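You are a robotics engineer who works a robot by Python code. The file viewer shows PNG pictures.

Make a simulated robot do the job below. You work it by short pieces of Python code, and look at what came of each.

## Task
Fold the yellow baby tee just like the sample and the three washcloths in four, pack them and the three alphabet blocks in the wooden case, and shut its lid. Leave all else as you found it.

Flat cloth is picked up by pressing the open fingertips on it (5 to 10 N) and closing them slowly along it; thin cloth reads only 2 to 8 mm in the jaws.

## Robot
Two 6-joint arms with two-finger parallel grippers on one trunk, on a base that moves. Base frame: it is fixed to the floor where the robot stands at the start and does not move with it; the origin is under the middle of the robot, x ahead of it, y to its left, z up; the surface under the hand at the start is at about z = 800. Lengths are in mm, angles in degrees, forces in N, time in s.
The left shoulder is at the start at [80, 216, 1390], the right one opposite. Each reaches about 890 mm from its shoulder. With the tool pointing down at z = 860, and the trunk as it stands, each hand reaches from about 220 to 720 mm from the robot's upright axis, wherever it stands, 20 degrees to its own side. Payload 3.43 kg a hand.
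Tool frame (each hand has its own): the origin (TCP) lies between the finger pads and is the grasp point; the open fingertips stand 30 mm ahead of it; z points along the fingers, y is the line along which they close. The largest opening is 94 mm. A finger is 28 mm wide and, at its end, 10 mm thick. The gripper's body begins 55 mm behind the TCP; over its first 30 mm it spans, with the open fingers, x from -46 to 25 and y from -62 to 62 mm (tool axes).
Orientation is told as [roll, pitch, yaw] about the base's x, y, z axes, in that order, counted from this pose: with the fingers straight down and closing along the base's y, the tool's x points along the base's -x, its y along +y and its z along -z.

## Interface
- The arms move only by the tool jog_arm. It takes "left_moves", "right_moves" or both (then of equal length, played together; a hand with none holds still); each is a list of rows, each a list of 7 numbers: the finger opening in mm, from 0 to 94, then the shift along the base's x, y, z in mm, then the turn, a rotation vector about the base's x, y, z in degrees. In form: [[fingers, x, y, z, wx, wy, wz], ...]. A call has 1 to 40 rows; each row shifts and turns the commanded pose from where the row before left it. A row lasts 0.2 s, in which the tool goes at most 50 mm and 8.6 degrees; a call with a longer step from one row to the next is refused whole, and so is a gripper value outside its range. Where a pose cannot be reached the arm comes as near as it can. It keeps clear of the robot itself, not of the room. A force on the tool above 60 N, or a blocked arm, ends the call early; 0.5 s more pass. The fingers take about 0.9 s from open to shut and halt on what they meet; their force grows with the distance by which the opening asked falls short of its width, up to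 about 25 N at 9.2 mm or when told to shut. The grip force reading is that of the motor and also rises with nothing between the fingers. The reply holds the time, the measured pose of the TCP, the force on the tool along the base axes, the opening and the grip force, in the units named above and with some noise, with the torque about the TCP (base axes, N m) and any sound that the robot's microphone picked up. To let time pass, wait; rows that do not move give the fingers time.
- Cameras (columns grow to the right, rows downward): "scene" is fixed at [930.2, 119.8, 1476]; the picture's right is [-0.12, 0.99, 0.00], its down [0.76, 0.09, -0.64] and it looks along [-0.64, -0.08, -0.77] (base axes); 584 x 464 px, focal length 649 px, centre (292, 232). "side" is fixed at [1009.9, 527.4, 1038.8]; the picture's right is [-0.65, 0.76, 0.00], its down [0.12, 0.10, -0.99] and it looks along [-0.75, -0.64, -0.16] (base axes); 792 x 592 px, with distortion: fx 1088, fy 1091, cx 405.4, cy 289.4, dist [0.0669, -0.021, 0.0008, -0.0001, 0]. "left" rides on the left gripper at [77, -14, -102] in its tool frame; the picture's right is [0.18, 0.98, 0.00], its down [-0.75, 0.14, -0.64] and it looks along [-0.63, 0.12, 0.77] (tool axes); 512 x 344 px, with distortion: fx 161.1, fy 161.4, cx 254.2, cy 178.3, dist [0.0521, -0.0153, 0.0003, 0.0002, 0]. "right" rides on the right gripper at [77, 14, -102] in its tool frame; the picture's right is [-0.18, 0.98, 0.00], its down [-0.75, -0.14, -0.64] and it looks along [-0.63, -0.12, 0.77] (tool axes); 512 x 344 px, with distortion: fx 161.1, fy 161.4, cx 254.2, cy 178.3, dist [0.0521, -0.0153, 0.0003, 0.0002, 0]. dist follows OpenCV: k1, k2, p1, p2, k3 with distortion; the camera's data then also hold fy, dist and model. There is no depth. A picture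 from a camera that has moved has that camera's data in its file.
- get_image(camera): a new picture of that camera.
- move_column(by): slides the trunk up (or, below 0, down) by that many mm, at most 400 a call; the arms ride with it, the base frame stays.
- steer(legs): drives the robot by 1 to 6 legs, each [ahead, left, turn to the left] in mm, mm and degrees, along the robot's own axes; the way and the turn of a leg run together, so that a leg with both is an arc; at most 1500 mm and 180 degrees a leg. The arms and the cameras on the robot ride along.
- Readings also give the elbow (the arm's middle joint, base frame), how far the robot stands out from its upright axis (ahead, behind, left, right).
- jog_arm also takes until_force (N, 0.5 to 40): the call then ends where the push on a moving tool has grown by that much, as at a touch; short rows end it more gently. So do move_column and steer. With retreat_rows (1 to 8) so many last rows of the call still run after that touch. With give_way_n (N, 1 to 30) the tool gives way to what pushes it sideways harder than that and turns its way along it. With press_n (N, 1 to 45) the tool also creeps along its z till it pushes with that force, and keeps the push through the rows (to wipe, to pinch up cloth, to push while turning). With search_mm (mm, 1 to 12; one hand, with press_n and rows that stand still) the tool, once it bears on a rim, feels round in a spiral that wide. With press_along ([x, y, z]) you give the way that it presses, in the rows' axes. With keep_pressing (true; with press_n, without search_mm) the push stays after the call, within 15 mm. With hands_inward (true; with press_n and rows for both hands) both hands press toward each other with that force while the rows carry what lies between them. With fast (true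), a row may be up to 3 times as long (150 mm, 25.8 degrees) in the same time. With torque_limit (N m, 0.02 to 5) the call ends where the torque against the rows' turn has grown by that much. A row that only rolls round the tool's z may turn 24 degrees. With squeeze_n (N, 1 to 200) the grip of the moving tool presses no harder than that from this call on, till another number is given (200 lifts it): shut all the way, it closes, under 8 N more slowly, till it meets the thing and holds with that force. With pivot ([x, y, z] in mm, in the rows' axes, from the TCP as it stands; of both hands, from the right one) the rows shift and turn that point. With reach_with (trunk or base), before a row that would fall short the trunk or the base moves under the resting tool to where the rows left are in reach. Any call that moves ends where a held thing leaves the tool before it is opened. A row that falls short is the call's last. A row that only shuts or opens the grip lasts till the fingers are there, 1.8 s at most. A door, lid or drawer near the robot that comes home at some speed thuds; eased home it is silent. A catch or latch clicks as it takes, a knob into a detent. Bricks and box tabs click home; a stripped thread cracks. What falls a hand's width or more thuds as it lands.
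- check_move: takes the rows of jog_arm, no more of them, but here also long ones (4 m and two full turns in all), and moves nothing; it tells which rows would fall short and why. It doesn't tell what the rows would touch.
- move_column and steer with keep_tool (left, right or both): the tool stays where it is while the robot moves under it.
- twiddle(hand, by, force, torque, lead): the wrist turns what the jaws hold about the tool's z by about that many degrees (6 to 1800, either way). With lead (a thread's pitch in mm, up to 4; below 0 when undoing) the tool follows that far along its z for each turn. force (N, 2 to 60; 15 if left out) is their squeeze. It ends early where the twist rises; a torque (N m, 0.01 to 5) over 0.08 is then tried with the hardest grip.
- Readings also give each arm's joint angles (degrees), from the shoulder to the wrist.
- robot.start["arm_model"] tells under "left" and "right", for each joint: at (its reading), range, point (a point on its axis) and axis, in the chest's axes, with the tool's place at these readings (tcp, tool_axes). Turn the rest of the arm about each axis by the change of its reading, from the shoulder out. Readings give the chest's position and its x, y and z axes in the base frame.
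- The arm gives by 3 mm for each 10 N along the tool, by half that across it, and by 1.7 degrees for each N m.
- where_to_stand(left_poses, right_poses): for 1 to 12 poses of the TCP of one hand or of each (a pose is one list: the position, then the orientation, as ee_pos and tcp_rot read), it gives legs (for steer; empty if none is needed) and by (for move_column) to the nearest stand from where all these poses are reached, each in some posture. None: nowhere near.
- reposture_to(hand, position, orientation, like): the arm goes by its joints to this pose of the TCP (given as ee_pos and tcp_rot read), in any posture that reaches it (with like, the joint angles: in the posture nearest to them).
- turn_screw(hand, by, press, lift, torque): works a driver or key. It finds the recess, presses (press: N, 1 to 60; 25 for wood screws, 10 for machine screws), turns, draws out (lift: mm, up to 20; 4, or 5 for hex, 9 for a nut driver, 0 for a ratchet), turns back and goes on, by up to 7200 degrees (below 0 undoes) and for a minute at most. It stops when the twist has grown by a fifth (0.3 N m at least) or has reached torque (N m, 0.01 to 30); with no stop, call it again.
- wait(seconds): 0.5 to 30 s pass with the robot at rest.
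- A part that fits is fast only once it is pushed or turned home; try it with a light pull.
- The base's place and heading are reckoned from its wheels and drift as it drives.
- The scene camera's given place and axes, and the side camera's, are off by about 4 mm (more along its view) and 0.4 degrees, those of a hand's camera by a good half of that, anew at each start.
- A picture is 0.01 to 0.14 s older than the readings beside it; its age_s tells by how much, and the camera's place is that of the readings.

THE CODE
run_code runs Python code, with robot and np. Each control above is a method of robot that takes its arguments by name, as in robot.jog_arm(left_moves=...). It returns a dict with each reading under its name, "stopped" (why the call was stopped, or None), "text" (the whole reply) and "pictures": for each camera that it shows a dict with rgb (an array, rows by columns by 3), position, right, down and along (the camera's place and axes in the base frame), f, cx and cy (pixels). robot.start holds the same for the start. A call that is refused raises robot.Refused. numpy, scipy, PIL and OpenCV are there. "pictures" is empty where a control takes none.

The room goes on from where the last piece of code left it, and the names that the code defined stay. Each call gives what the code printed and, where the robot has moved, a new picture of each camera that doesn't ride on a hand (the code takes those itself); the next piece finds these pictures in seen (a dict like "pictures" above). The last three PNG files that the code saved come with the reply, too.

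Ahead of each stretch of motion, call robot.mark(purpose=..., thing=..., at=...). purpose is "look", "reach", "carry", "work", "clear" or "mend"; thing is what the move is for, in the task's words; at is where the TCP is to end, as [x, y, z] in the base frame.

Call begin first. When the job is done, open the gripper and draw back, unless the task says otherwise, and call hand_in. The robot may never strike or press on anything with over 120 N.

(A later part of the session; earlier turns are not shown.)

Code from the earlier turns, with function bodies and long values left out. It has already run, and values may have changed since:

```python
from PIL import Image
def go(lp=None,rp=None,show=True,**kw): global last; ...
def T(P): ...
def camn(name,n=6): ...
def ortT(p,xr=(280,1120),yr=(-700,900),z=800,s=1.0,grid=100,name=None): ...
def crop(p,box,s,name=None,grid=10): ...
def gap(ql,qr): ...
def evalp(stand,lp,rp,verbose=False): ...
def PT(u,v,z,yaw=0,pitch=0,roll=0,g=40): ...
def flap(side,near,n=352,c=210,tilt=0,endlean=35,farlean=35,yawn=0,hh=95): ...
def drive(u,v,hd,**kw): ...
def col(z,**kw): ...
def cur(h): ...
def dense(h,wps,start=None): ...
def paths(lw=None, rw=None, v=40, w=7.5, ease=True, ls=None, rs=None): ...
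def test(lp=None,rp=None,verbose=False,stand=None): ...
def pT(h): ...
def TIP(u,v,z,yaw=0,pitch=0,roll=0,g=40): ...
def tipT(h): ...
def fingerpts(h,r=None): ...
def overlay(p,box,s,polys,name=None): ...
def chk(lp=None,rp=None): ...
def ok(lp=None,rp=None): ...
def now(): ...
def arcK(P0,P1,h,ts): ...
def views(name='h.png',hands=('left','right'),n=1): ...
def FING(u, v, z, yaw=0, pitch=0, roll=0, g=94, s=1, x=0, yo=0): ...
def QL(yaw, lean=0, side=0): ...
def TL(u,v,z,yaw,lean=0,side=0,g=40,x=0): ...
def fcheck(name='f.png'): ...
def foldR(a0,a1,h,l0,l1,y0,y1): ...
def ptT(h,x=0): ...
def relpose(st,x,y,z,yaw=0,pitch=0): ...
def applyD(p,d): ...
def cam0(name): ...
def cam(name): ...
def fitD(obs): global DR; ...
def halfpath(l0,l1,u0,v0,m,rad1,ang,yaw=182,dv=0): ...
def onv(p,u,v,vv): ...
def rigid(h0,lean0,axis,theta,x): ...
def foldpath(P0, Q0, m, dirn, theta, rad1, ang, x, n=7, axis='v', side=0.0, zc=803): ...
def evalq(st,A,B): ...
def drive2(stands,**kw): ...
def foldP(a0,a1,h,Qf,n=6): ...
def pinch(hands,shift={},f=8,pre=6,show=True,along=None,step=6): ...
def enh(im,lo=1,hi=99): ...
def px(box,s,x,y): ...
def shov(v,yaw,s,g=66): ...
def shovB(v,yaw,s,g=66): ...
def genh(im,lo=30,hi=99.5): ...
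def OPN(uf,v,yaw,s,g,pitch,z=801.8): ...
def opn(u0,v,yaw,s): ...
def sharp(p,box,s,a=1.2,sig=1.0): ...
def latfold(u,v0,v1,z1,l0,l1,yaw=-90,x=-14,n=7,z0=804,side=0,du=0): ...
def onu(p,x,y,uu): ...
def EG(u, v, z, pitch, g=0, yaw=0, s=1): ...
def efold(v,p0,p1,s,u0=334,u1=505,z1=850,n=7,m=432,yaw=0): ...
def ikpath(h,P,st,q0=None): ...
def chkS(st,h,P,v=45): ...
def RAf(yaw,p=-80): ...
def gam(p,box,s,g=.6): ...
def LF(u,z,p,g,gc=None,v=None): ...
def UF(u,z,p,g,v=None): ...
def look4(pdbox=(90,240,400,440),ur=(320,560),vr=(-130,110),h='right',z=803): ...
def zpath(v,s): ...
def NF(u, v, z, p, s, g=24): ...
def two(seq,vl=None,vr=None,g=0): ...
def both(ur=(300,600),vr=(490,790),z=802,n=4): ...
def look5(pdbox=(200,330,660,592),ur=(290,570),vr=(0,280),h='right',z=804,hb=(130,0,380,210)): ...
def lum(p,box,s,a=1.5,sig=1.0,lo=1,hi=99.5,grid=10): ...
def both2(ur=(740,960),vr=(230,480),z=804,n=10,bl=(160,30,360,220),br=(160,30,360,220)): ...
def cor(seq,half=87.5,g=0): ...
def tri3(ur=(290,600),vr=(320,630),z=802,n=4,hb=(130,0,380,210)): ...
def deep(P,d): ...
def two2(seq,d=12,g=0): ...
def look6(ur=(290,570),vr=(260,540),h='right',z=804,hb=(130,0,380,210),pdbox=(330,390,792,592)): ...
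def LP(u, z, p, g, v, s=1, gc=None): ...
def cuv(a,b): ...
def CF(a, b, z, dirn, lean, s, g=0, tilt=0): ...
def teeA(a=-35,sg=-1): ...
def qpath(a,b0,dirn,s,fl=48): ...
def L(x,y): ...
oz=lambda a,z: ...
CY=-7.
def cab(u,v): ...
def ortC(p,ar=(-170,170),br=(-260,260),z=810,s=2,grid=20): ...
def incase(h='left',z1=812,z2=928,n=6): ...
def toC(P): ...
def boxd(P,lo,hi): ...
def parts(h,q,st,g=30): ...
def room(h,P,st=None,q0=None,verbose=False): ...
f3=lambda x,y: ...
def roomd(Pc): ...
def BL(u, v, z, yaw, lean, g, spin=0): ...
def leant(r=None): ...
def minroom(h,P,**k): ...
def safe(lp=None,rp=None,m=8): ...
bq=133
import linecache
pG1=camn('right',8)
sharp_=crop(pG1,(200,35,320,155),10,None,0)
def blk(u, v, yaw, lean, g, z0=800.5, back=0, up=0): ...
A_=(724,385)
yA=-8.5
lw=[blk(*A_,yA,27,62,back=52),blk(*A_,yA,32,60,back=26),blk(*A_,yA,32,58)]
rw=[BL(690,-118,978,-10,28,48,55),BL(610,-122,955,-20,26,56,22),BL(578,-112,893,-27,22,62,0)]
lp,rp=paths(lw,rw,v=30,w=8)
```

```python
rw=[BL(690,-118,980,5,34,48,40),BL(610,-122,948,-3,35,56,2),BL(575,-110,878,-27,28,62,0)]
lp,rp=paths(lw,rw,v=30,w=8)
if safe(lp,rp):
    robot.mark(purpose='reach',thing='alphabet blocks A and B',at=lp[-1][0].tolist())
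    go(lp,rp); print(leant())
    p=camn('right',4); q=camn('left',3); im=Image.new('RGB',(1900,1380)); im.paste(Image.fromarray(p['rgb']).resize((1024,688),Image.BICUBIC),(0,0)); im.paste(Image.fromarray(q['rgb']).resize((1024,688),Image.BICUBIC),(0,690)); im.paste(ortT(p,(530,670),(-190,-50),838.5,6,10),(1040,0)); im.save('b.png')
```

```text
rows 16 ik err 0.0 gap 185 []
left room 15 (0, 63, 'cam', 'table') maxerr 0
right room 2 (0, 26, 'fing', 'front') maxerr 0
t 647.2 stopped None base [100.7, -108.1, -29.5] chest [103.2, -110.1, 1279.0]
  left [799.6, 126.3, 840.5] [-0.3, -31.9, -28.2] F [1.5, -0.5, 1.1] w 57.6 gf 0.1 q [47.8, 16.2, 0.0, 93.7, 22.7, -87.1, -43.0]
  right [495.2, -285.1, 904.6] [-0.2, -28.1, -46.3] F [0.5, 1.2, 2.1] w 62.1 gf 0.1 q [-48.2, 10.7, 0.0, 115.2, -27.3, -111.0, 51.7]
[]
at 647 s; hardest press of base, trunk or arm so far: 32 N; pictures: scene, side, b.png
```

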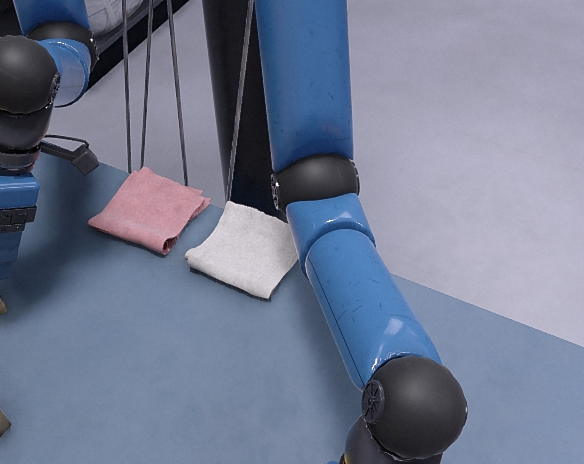

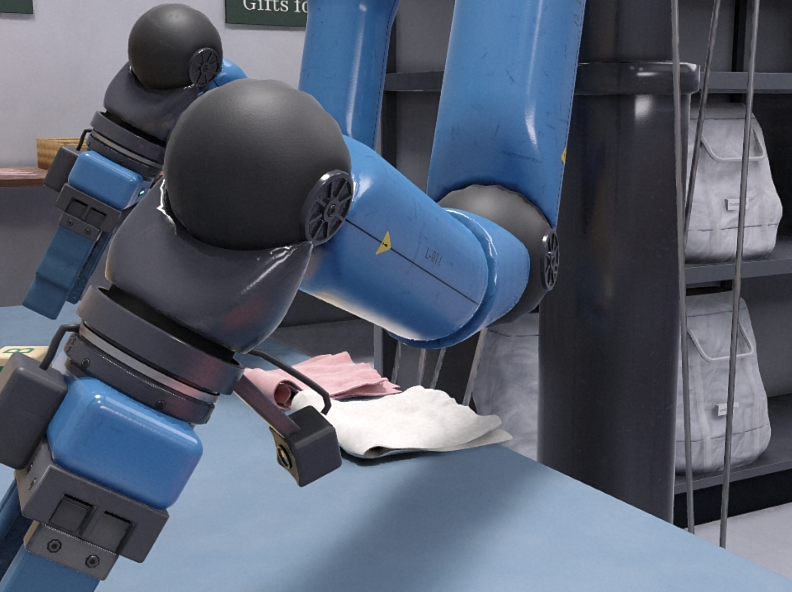

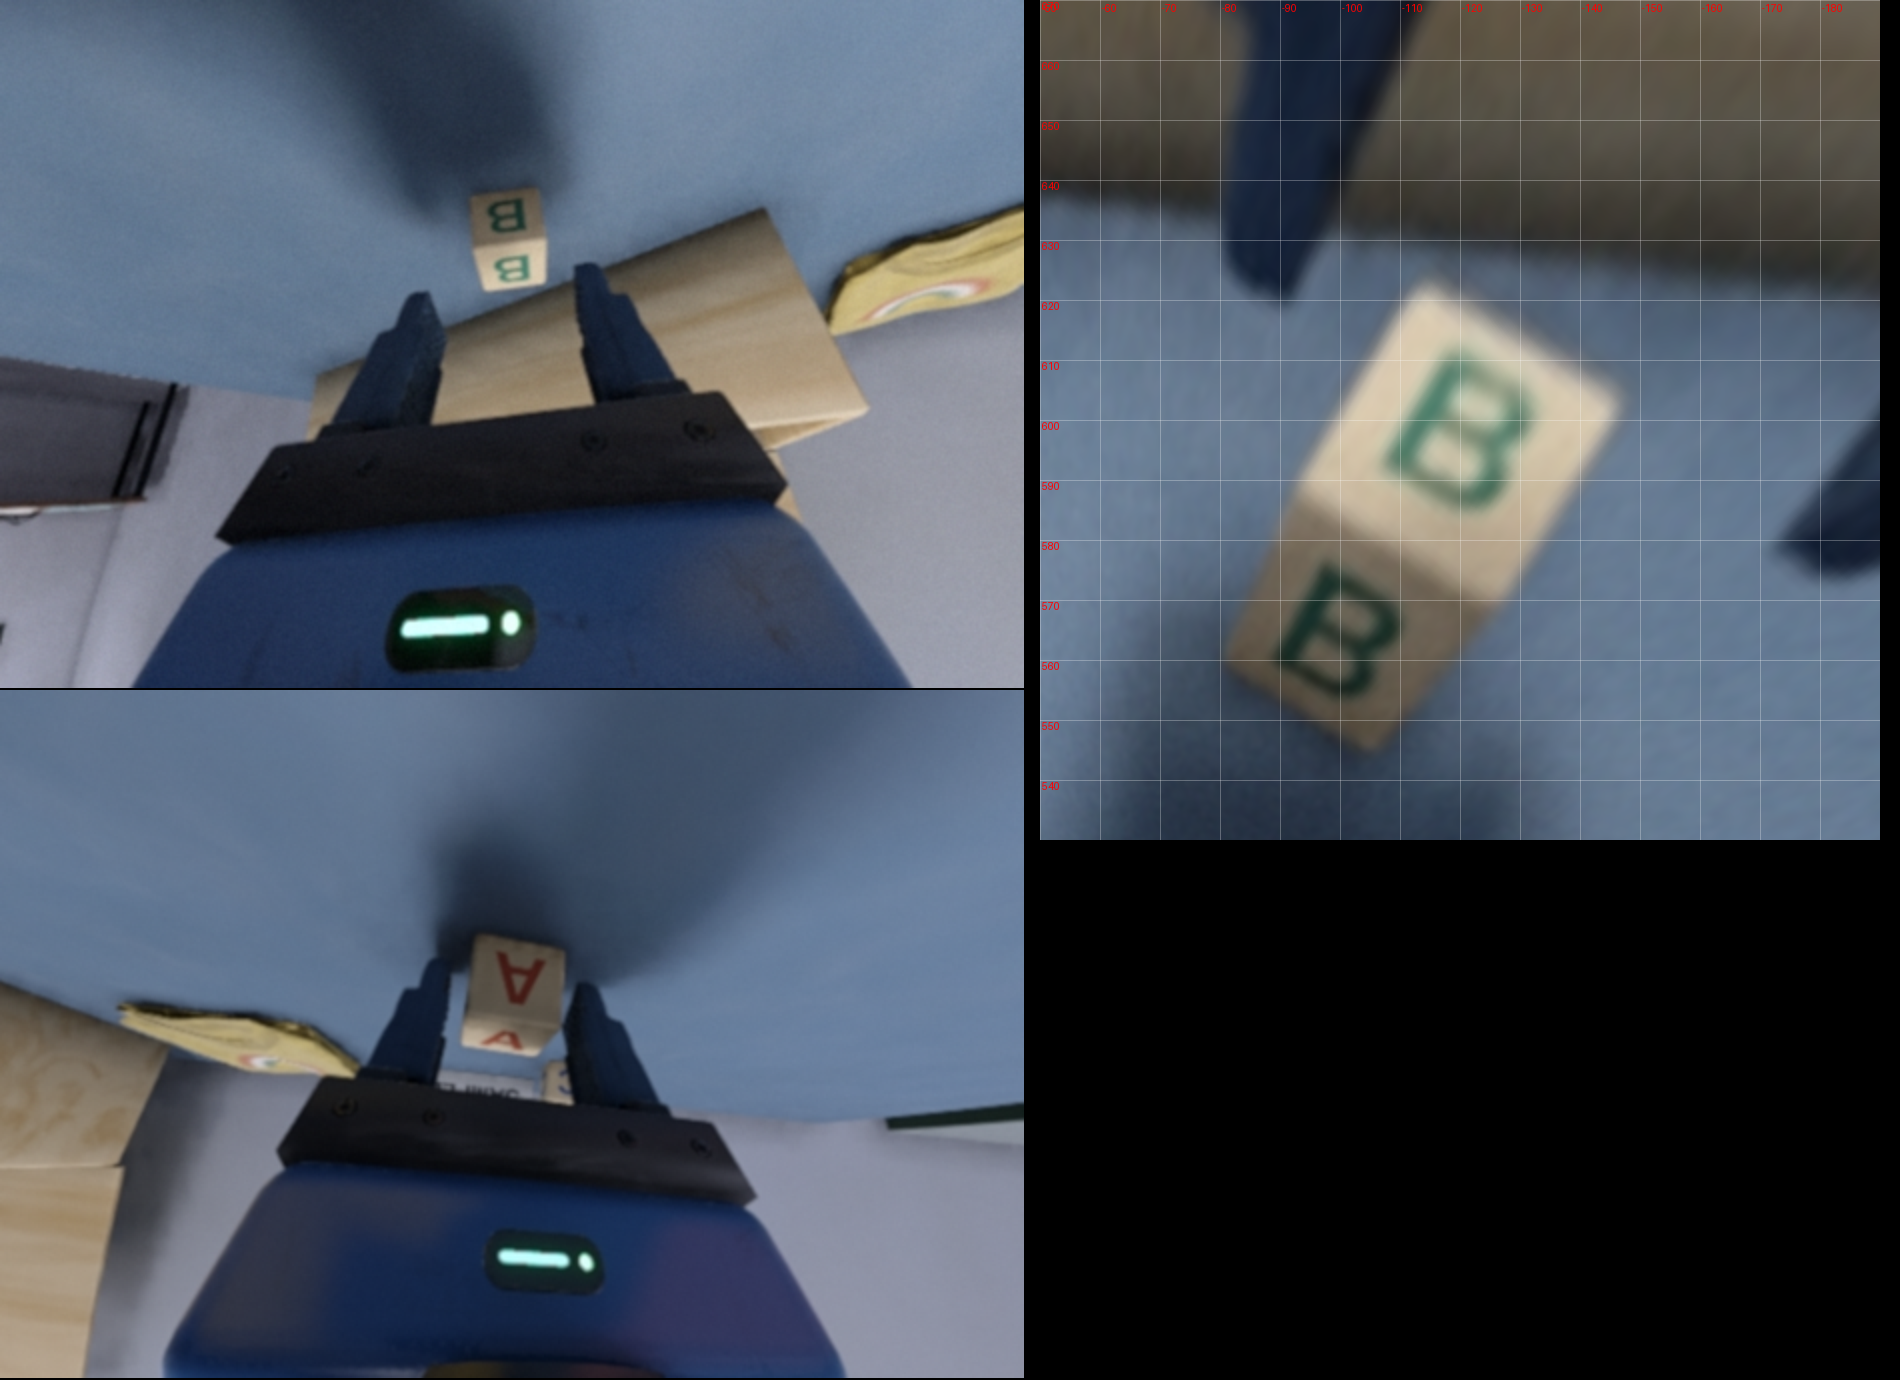

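```python
B_=(596,-120); yB=-29
rp=[blk(*B_,yB,28,60,back=55),blk(*B_,yB,28,58,back=35),blk(*B_,yB,28,58,back=15),blk(*B_,yB,28,58,back=3),blk(*B_,yB,28,56),blk(*B_,yB,28,28)]
lp=[cur('left')[:2]+(g,) for g in(58,54,50,46,40,28)]
if safe(lp,rp):
    robot.mark(purpose='reach',thing='alphabet blocks A and B',at=rp[-1][0].tolist())
    go(lp,rp,squeeze_n=16); print(leant())
    p=camn('right',2); q=camn('left',2); Image.fromarray(np.hstack([q['rgb'],p['rgb']])).resize((1536,516),Image.BICUBIC).save('b.png')
```

```text
rows 6 ik err 0.0 gap 184 []
left room 0 (0, 63, 'cam', 'table') maxerr 0
right room 4 (0, 66, 'fing', 'front') maxerr 0
t 649.6 stopped None base [100.7, -108.1, -29.5] chest [103.4, -110.0, 1279.0]
  left [799.9, 126.3, 840.7] [-0.3, -31.9, -28.1] F [0.3, -0.7, 0.6] w 43.5 gf 14.7 q [47.7, 16.3, 0.0, 93.7, 22.7, -87.2, -42.9]
  right [513.6, -303.6, 841.9] [-0.1, -28.1, -48.4] F [0.3, 1.0, 2.1] w 39.6 gf 14.9 q [-45.0, 8.9, 0.0, 105.3, -25.5, -99.9, 56.3]
[]
at 650 s; hardest press of base, trunk or arm so far: 32 N; pictures: scene, side, b.png
```

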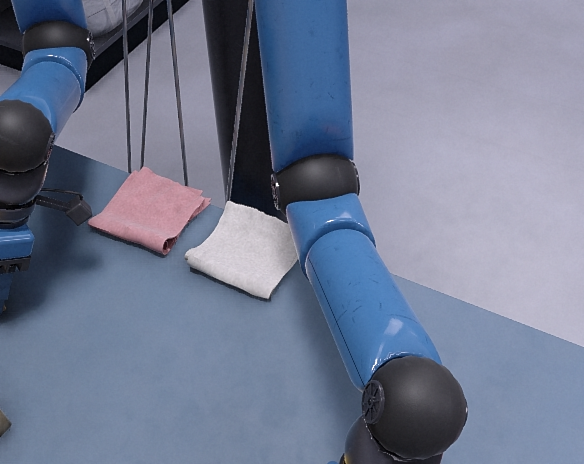

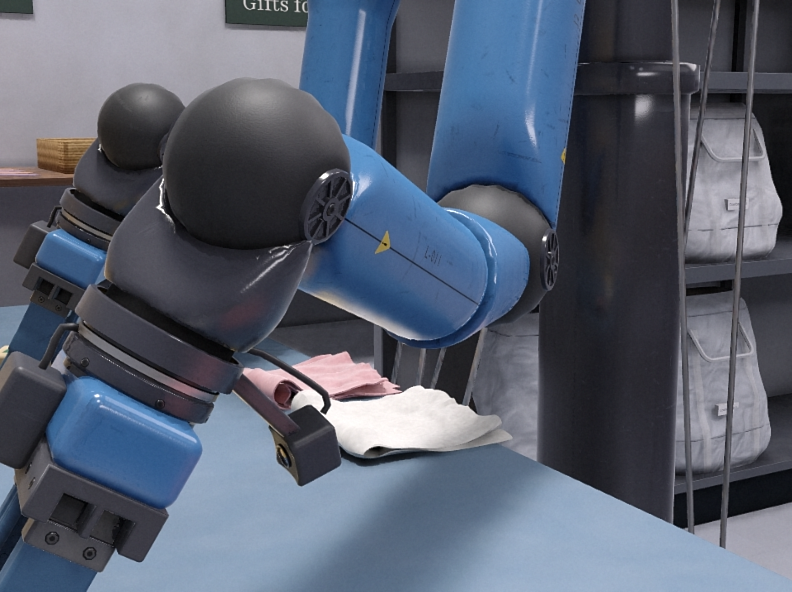

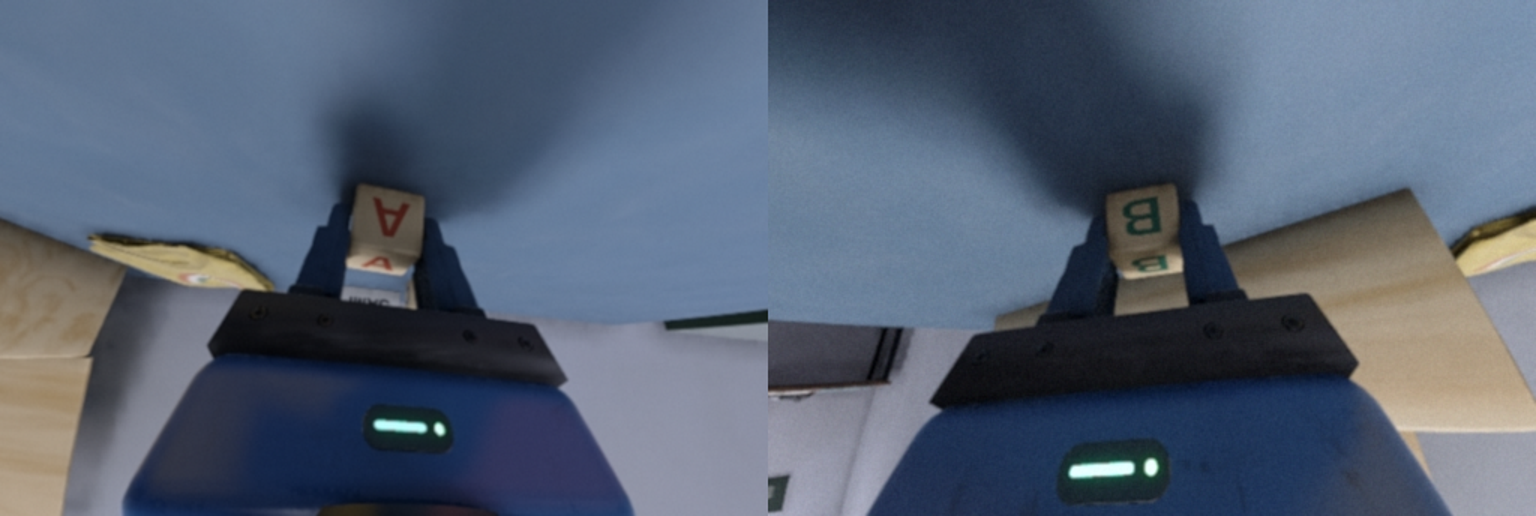

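```python
def slot(b,lean,g,up=0,a=75,z0=812): return blk(*cuv(a,b),CY,lean,g,z0=z0,up=up)
rw=[BL(598,-122,885,-22,31,28),BL(625,-150,972,-8,35,28),BL(730,-230,988,-7,33,28),slot(-68,30,28,up=95,a=62),slot(-68,28,28,up=30)]
lw=[BL(727,383,850,-8.5,32,28),BL(735,345,900,-8,33,28),BL(752,280,945,-8,34,28),BL(775,200,975,-8,35,28),BL(785,160,982,-8,35,28)]
lp,rp=paths(lw,rw,v=42,w=8)
if safe(lp,rp):
    robot.mark(purpose='carry',thing='alphabet blocks A and B',at=slot(-68,28,28)[0].tolist())
    go(lp,rp); print(leant())
    incase('right',812,850)
```

```text
rows 14 ik err 0.0 gap 205 []
left room 0 (0, 75, 'cam', 'table') maxerr 0
right room 13 (0, 20, 'fing', 'back') maxerr 0
t 652.9 stopped None base [100.7, -108.1, -29.5] chest [103.4, -109.9, 1279.0]
  left [777.6, -103.8, 1006.1] [-0.2, -34.8, -27.3] F [1.3, 1.5, -0.5] w 43.5 gf 14.8 q [17.0, 22.0, 0.0, 117.6, 8.9, -105.5, -9.8]
  right [708.8, -584.3, 884.0] [-0.3, -27.9, -26.1] F [1.3, 0.5, 1.3] w 39.6 gf 14.4 q [-9.4, 43.0, 0.0, 58.4, -3.2, -73.6, 6.2]
[]
at 653 s; hardest press of base, trunk or arm so far: 32 N; pictures: scene, side, a.png
```

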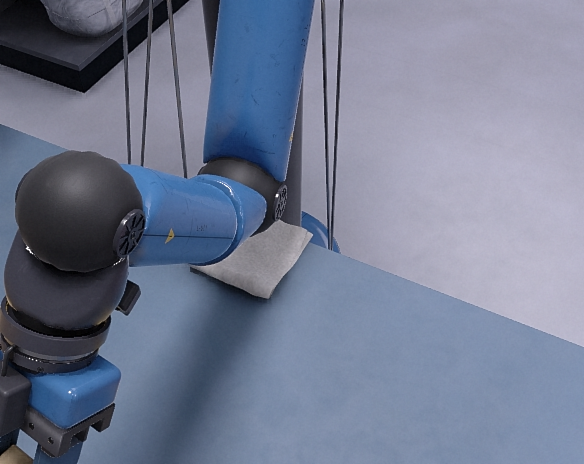

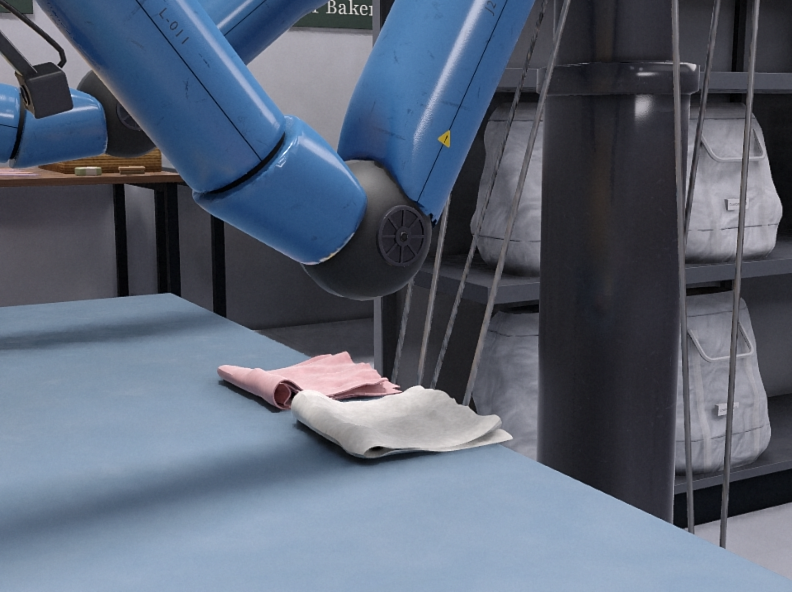

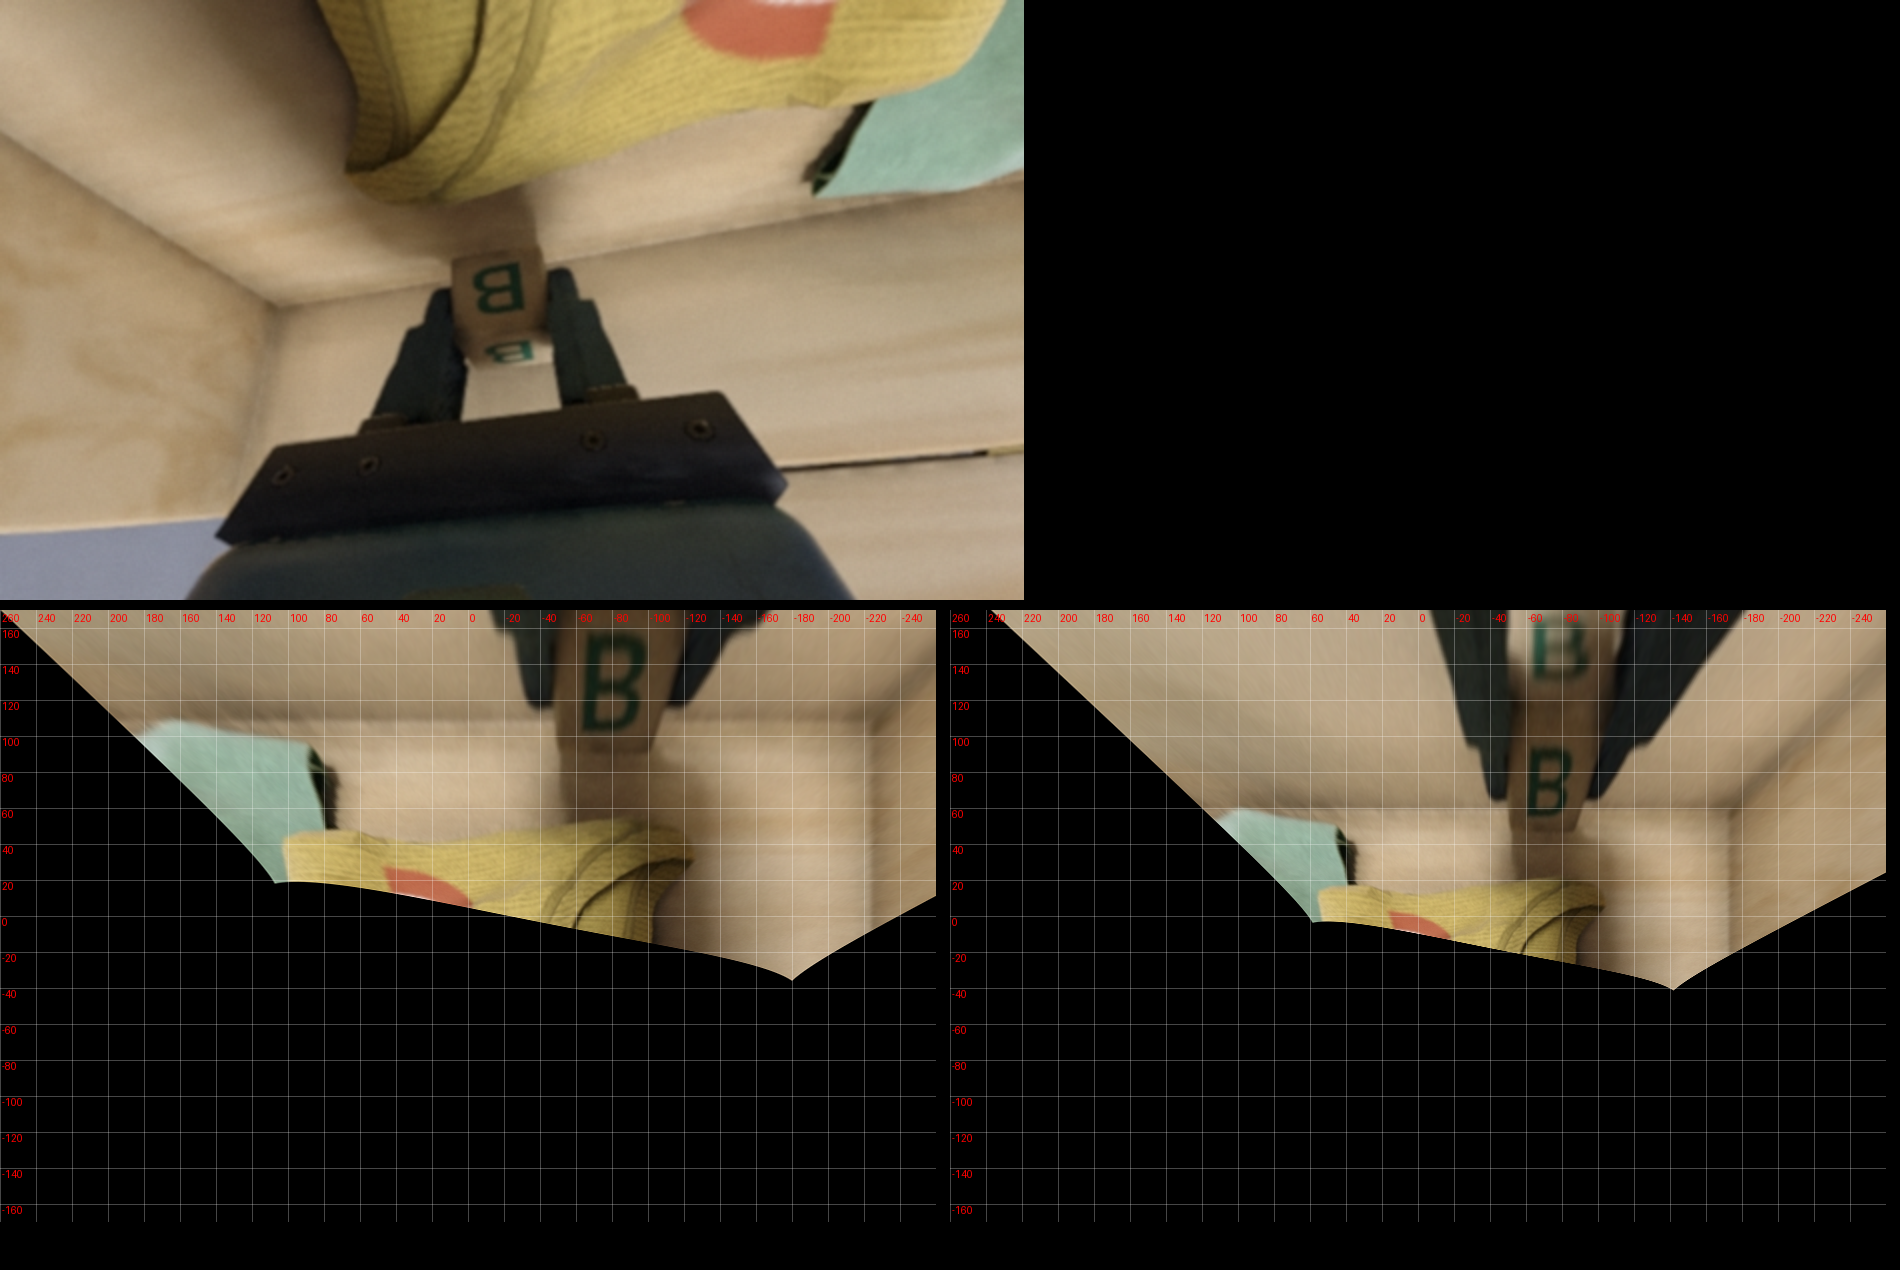

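```python
rp=[slot(-68,28,28,up=u_) for u_ in(22,15,10,6,3,0,-2,-4,-6)]
robot.mark(purpose='carry',thing='alphabet block B',at=slot(-68,28,28)[0].tolist())
r=go(None,rp,until_force=5); print(leant(),tipT('right'),cab(*tipT('right')[:2]))
```

```text
t 655.6 stopped stopped in row 9 (right hand): the force on the tool changed by as much as was asked; the commanded pose now lies on the row's line, as far along as the tool got base [100.8, -108.1, -29.5] chest [103.3, -110.1, 1279.0]
  left [777.6, -104.3, 1006.3] [-0.2, -34.8, -27.3] F [0.9, 0.1, 0.6] w 43.5 gf 14.6 q [17.0, 22.1, 0.0, 117.5, 8.9, -105.5, -9.8]
  right [709.8, -584.6, 850.9] [-0.3, -28.1, -26.2] F [0.8, 0.6, 3.8] w 39.6 gf 14.8 q [-9.4, 42.9, 0.0, 52.6, -3.4, -67.6, 6.6]
[] [ 878.2 -315.9  824.4] [ 77.6 -68. ]
at 656 s; hardest press of base, trunk or arm so far: 32 N; pictures: scene, side
```

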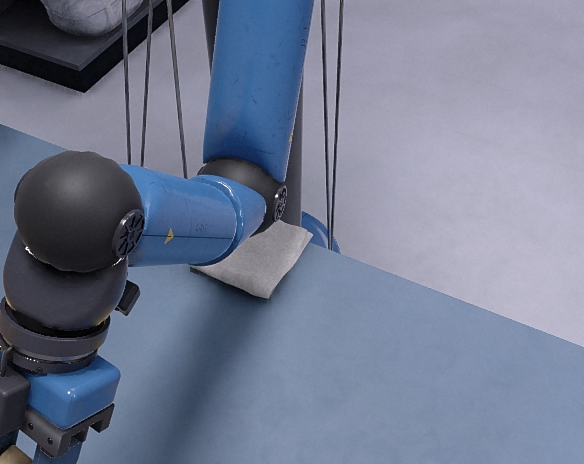

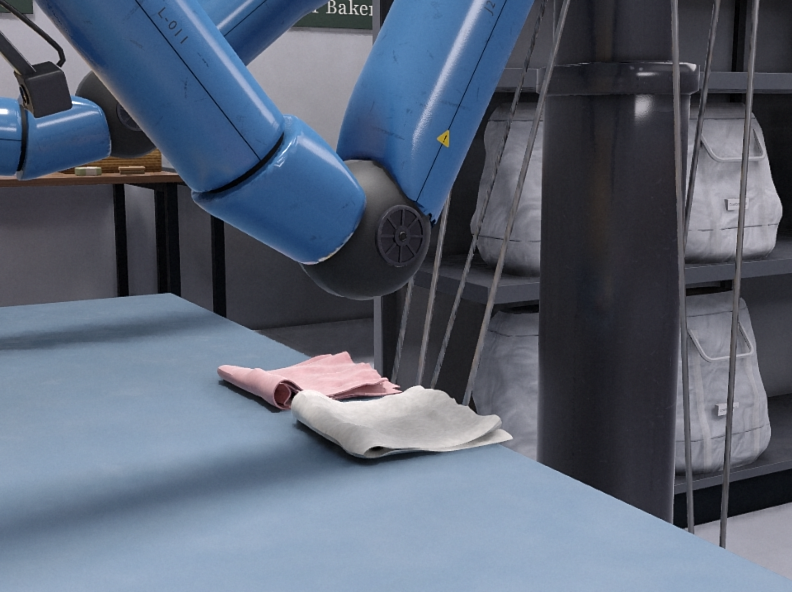

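```python
ZF=809.5
def slot(b,lean,g,up=0,a=75,back=0): return blk(*cuv(a,b),CY,lean,g,z0=ZF,up=up,back=back)
p0,Q0,_=cur('right')
rp=[(p0,Q0,52)]
robot.mark(purpose='clear',thing='alphabet block B',at=BL(640,-400,1000,-8,45,50,75)[0].tolist())
go(None,rp,show=False)
rw=[slot(-68,28,52,back=30,up=22),slot(-75,30,52,back=50,up=90),BL(760,-365,985,-8,38,54,30),BL(680,-400,995,-8,43,56,60),BL(630,-410,990,-8,46,56,85)]
lw=[BL(790,140,983,-8,35,28),BL(800,70,986,-8,35,28),BL(815,-70,986,-8,35,28),slot(5,34,28,up=125,a=52),slot(-11,32,28,up=48)]
lp,rp=paths(lw,rw,v=42,w=8)
if safe(lp,rp):
    robot.mark(purpose='carry',thing='alphabet block A',at=slot(-11,32,28)[0].tolist())
    go(lp,rp); print(leant())
    pA2=incase('left',810,850)
```

```text
rows 17 ik err 0.0 gap 115 []
left room 16 (0, 20, 'fing', 'back') maxerr 0
right room 0 (0, 27, 'fing', 'back') maxerr 0
t 660.8 stopped None base [100.7, -108.1, -29.5] chest [103.5, -110.2, 1279.0]
  left [733.0, -534.0, 898.0] [-0.4, -31.8, -26.1] F [0.8, -0.9, -1.0] w 43.5 gf 14.7 q [-26.1, 53.9, 0.0, 38.7, -16.3, -64.9, 32.7]
  right [437.6, -586.8, 1010.8] [-45.7, -3.8, 58.6] F [0.4, 2.2, 2.6] w 55.5 gf 0.0 q [7.4, 6.7, 0.0, 136.0, 6.7, -97.2, -90.4]
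[]
at 661 s; hardest press of base, trunk or arm so far: 32 N; pictures: scene, side, a.png
```

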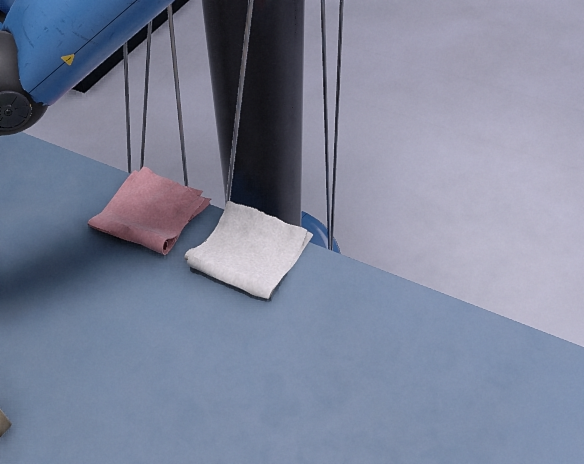

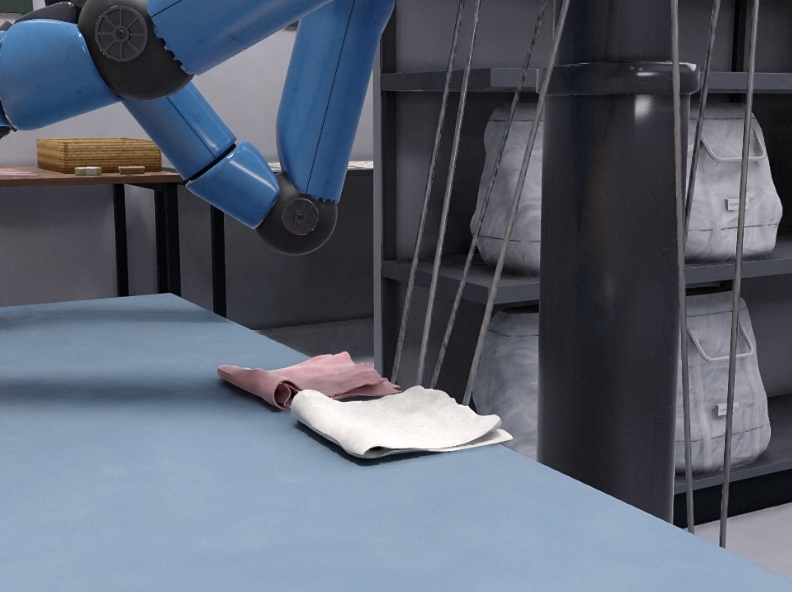

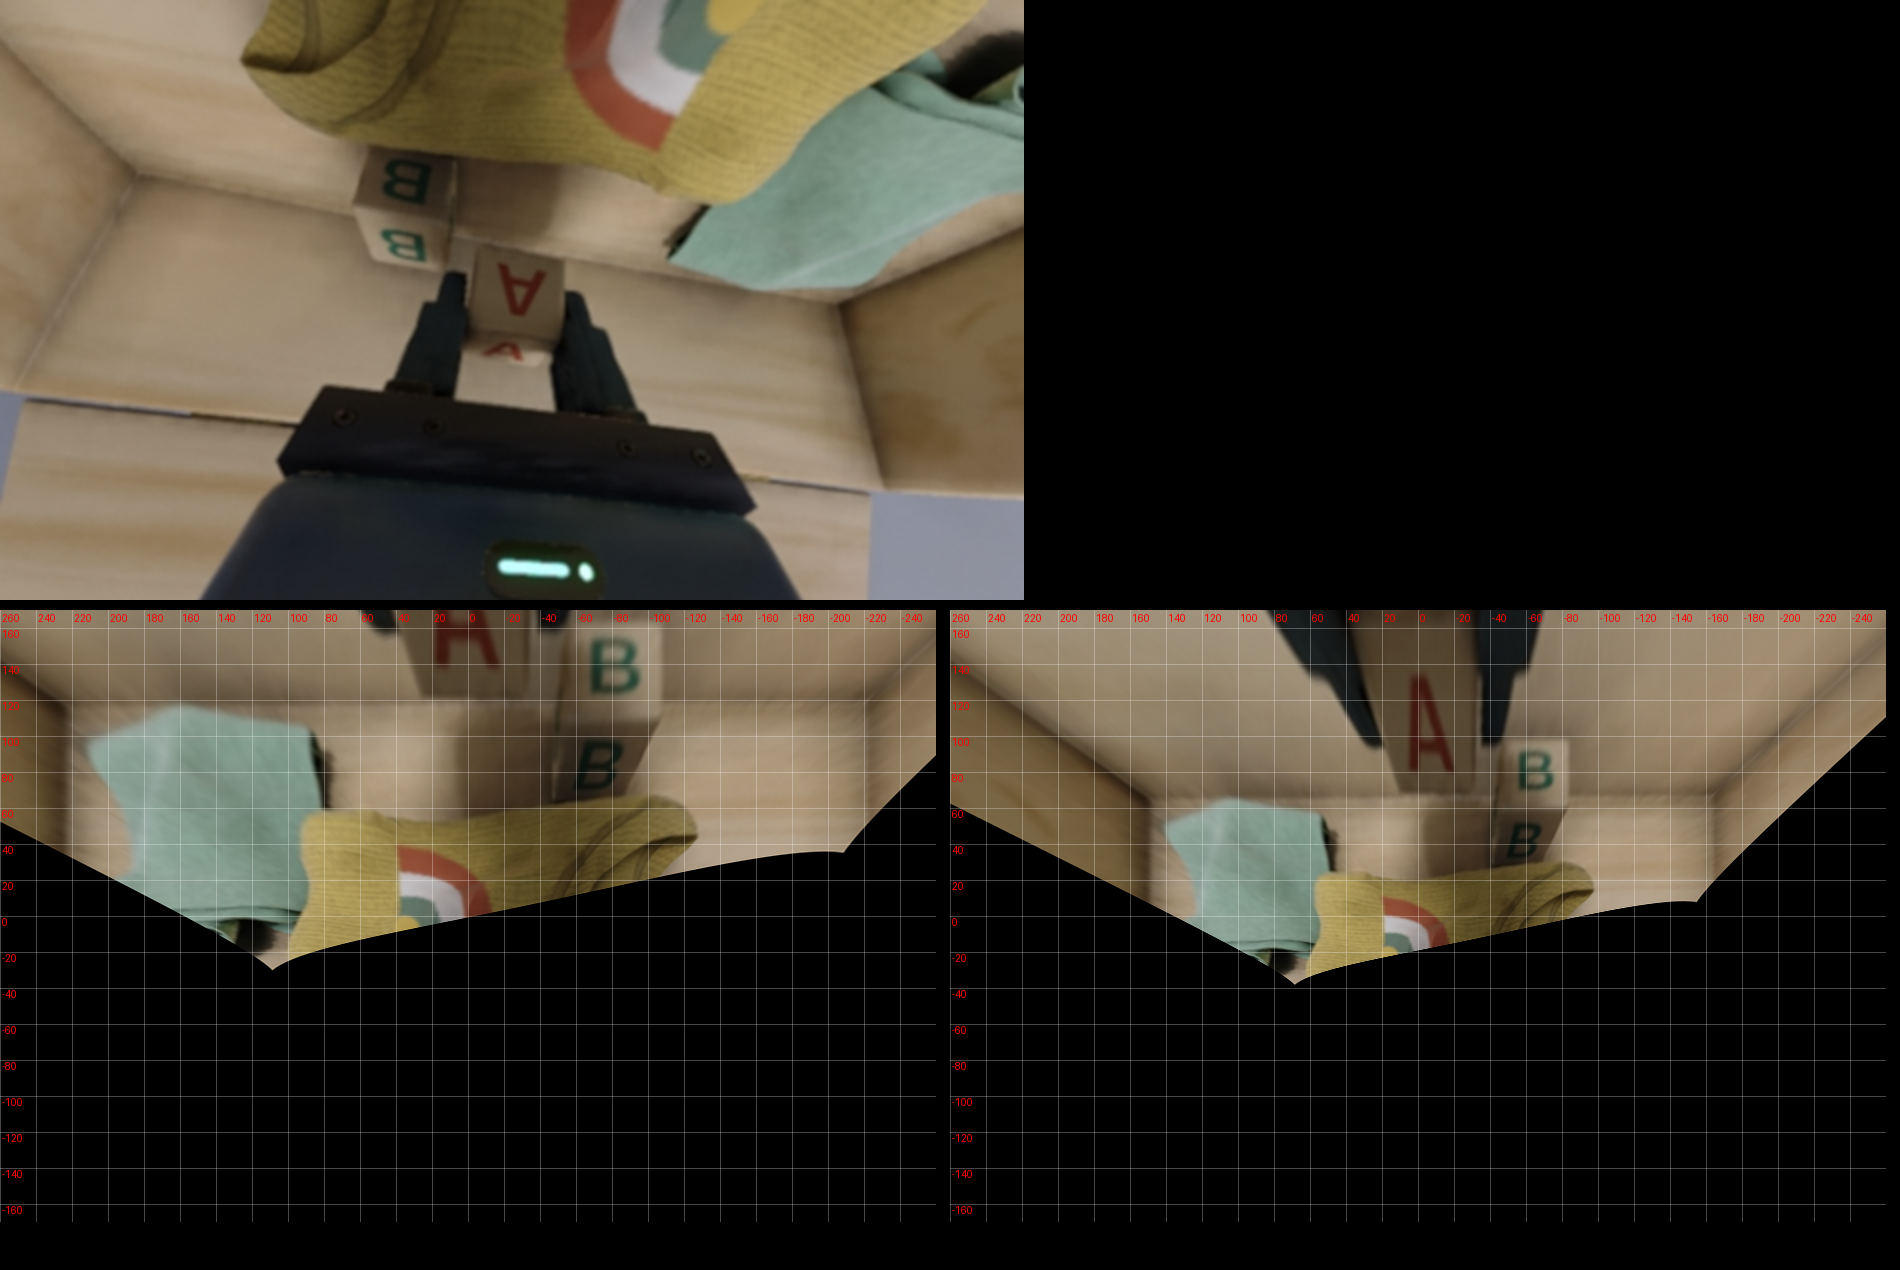

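```python
lp=[slot(-8,32,28,up=u_) for u_ in(36,22,12,6)]
robot.mark(purpose='carry',thing='alphabet block A',at=slot(-8,32,28)[0].tolist())
if safe(lp+[slot(-8,32,28,up=-4)]):
    go(lp,None,show=False)
    r=go([slot(-8,32,28,up=u_) for u_ in(3,1,-1,-3,-5)],None,until_force=5); print(leant(),tipT('left'),cab(*tipT('left')[:2]))
    incase('left',810,848)
```

```text
rows 5 ik err 0.0 gap 148 []
left room 0 (0, 20, 'fing', 'back') maxerr 0
t 663.8 stopped stopped in row 5 (left hand): the force on the tool changed by as much as was asked; the commanded pose now lies on the row's line, as far along as the tool got base [100.8, -108.2, -29.5] chest [103.0, -110.3, 1278.9]
  left [735.1, -532.2, 849.3] [-0.4, -31.9, -26.2] F [-0.4, 1.0, -0.5] w 43.5 gf 14.4 q [-25.9, 59.0, 0.0, 19.4, -18.9, -51.3, 37.5]
  right [437.4, -587.3, 1010.7] [-45.8, -3.8, 58.6] F [1.3, 0.9, 2.0] w 55.5 gf 0.0 q [7.5, 6.8, 0.0, 135.9, 6.7, -97.1, -90.4]
[] [ 886.3 -258.3  823.8] [78.6 -9.8]
at 664 s; hardest press of base, trunk or arm so far: 32 N; pictures: scene, side, a.png
```

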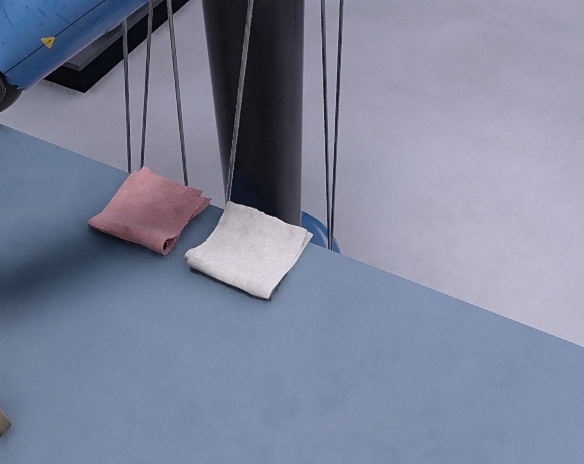

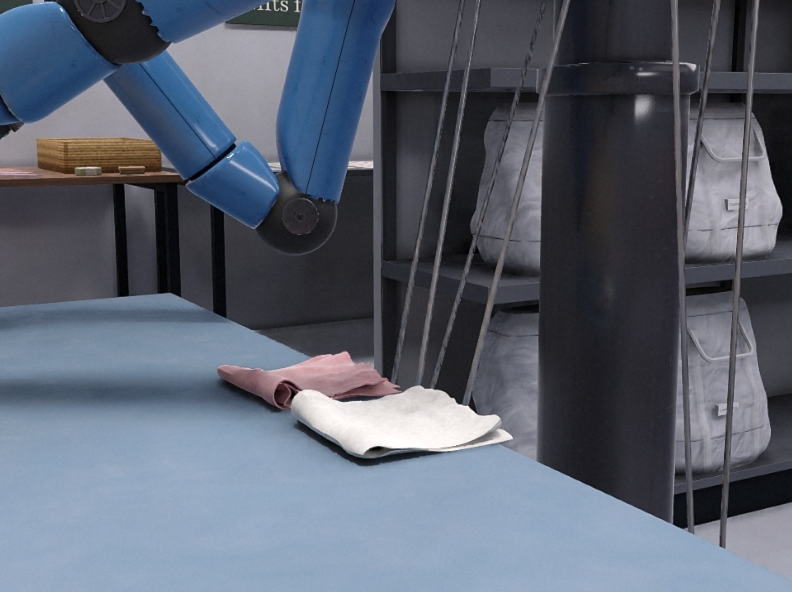

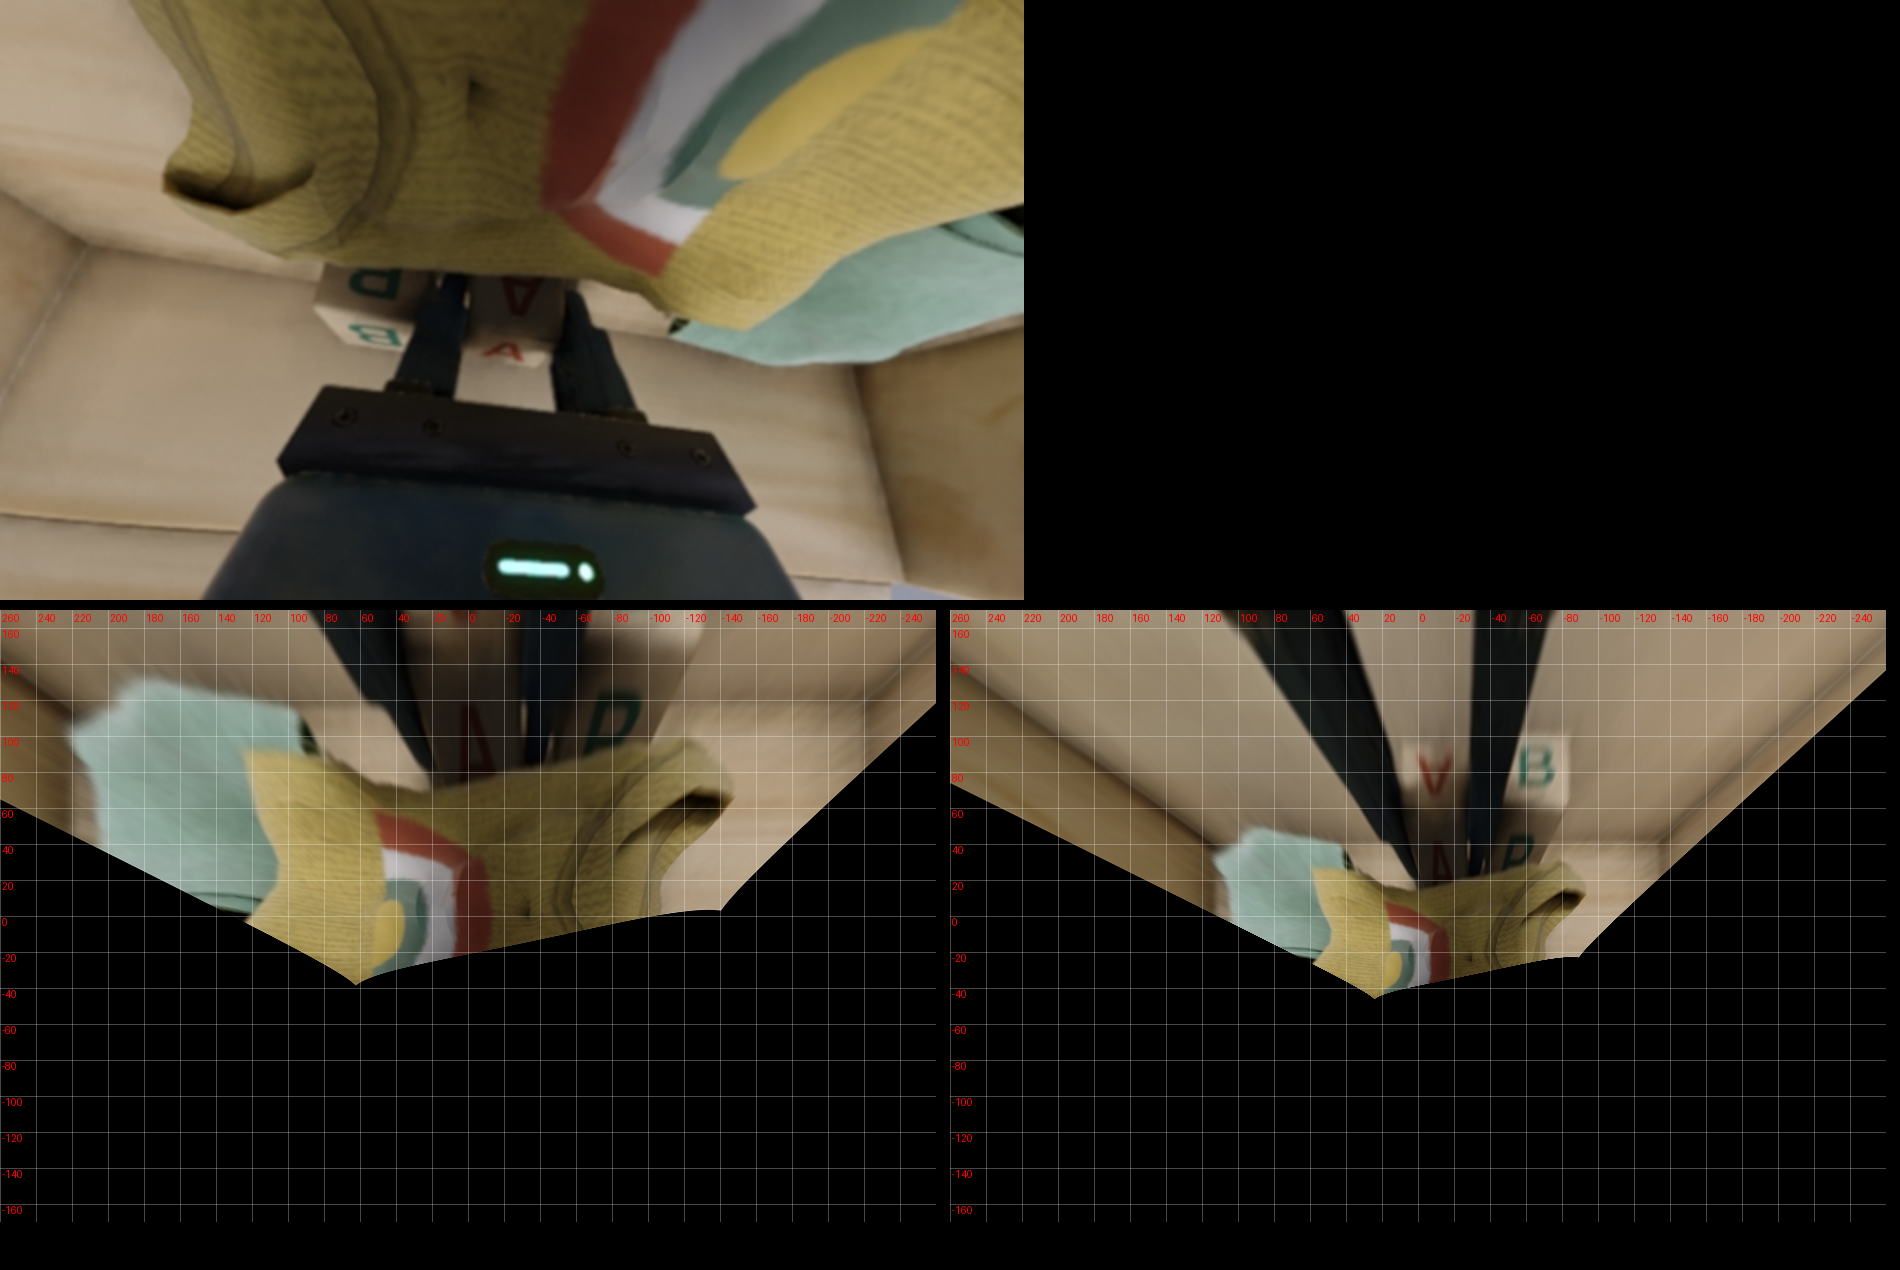

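```python
p0,Q0,_=cur('left')
C_=(887,436); yC=-4
robot.mark(purpose='clear',thing='alphabet block A',at=slot(-9,32,50,back=40,up=60)[0].tolist())
go([(p0,Q0,50)],None,show=False)
lw=[slot(-9,32,50,back=28,up=22),slot(0,33,52,back=45,up=92),BL(850,-120,978,-7,34,56),BL(835,60,972,-6,33,60),BL(838,300,920,-5,31,62),blk(*C_,yC,30,62,back=70)]
lp,_=paths(lw,None,v=44,w=8)
if safe(lp):
    robot.mark(purpose='reach',thing='alphabet block C',at=blk(*C_,yC,30,60)[0].tolist())
    go(lp); print(leant())
    p=camn('left',4); im=Image.new('RGB',(1900,850)); im.paste(Image.fromarray(p['rgb']).resize((1024,688),Image.BICUBIC),(0,0)); im.paste(ortT(p,(820,960),(370,510),838.5,6,10),(1040,0)); im.save('b.png')
```

```text
rows 22 ik err 0.0 gap 139 []
left room 1 (0, 24, 'cam', 'front') maxerr 0
t 669.7 stopped None base [100.7, -108.1, -29.5] chest [103.2, -110.3, 1279.0]
  left [937.5, 134.0, 901.3] [0.2, -29.9, -23.7] F [1.0, 0.7, 2.1] w 62.4 gf 0.1 q [43.1, 40.9, 0.0, 64.8, 17.7, -81.4, -36.1]
  right [437.5, -587.2, 1010.6] [-45.7, -3.8, 58.6] F [-0.6, 2.5, 2.0] w 55.5 gf 0.1 q [7.5, 6.8, 0.0, 135.9, 6.7, -97.1, -90.4]
[]
at 670 s; hardest press of base, trunk or arm so far: 32 N; pictures: scene, side, b.png
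```

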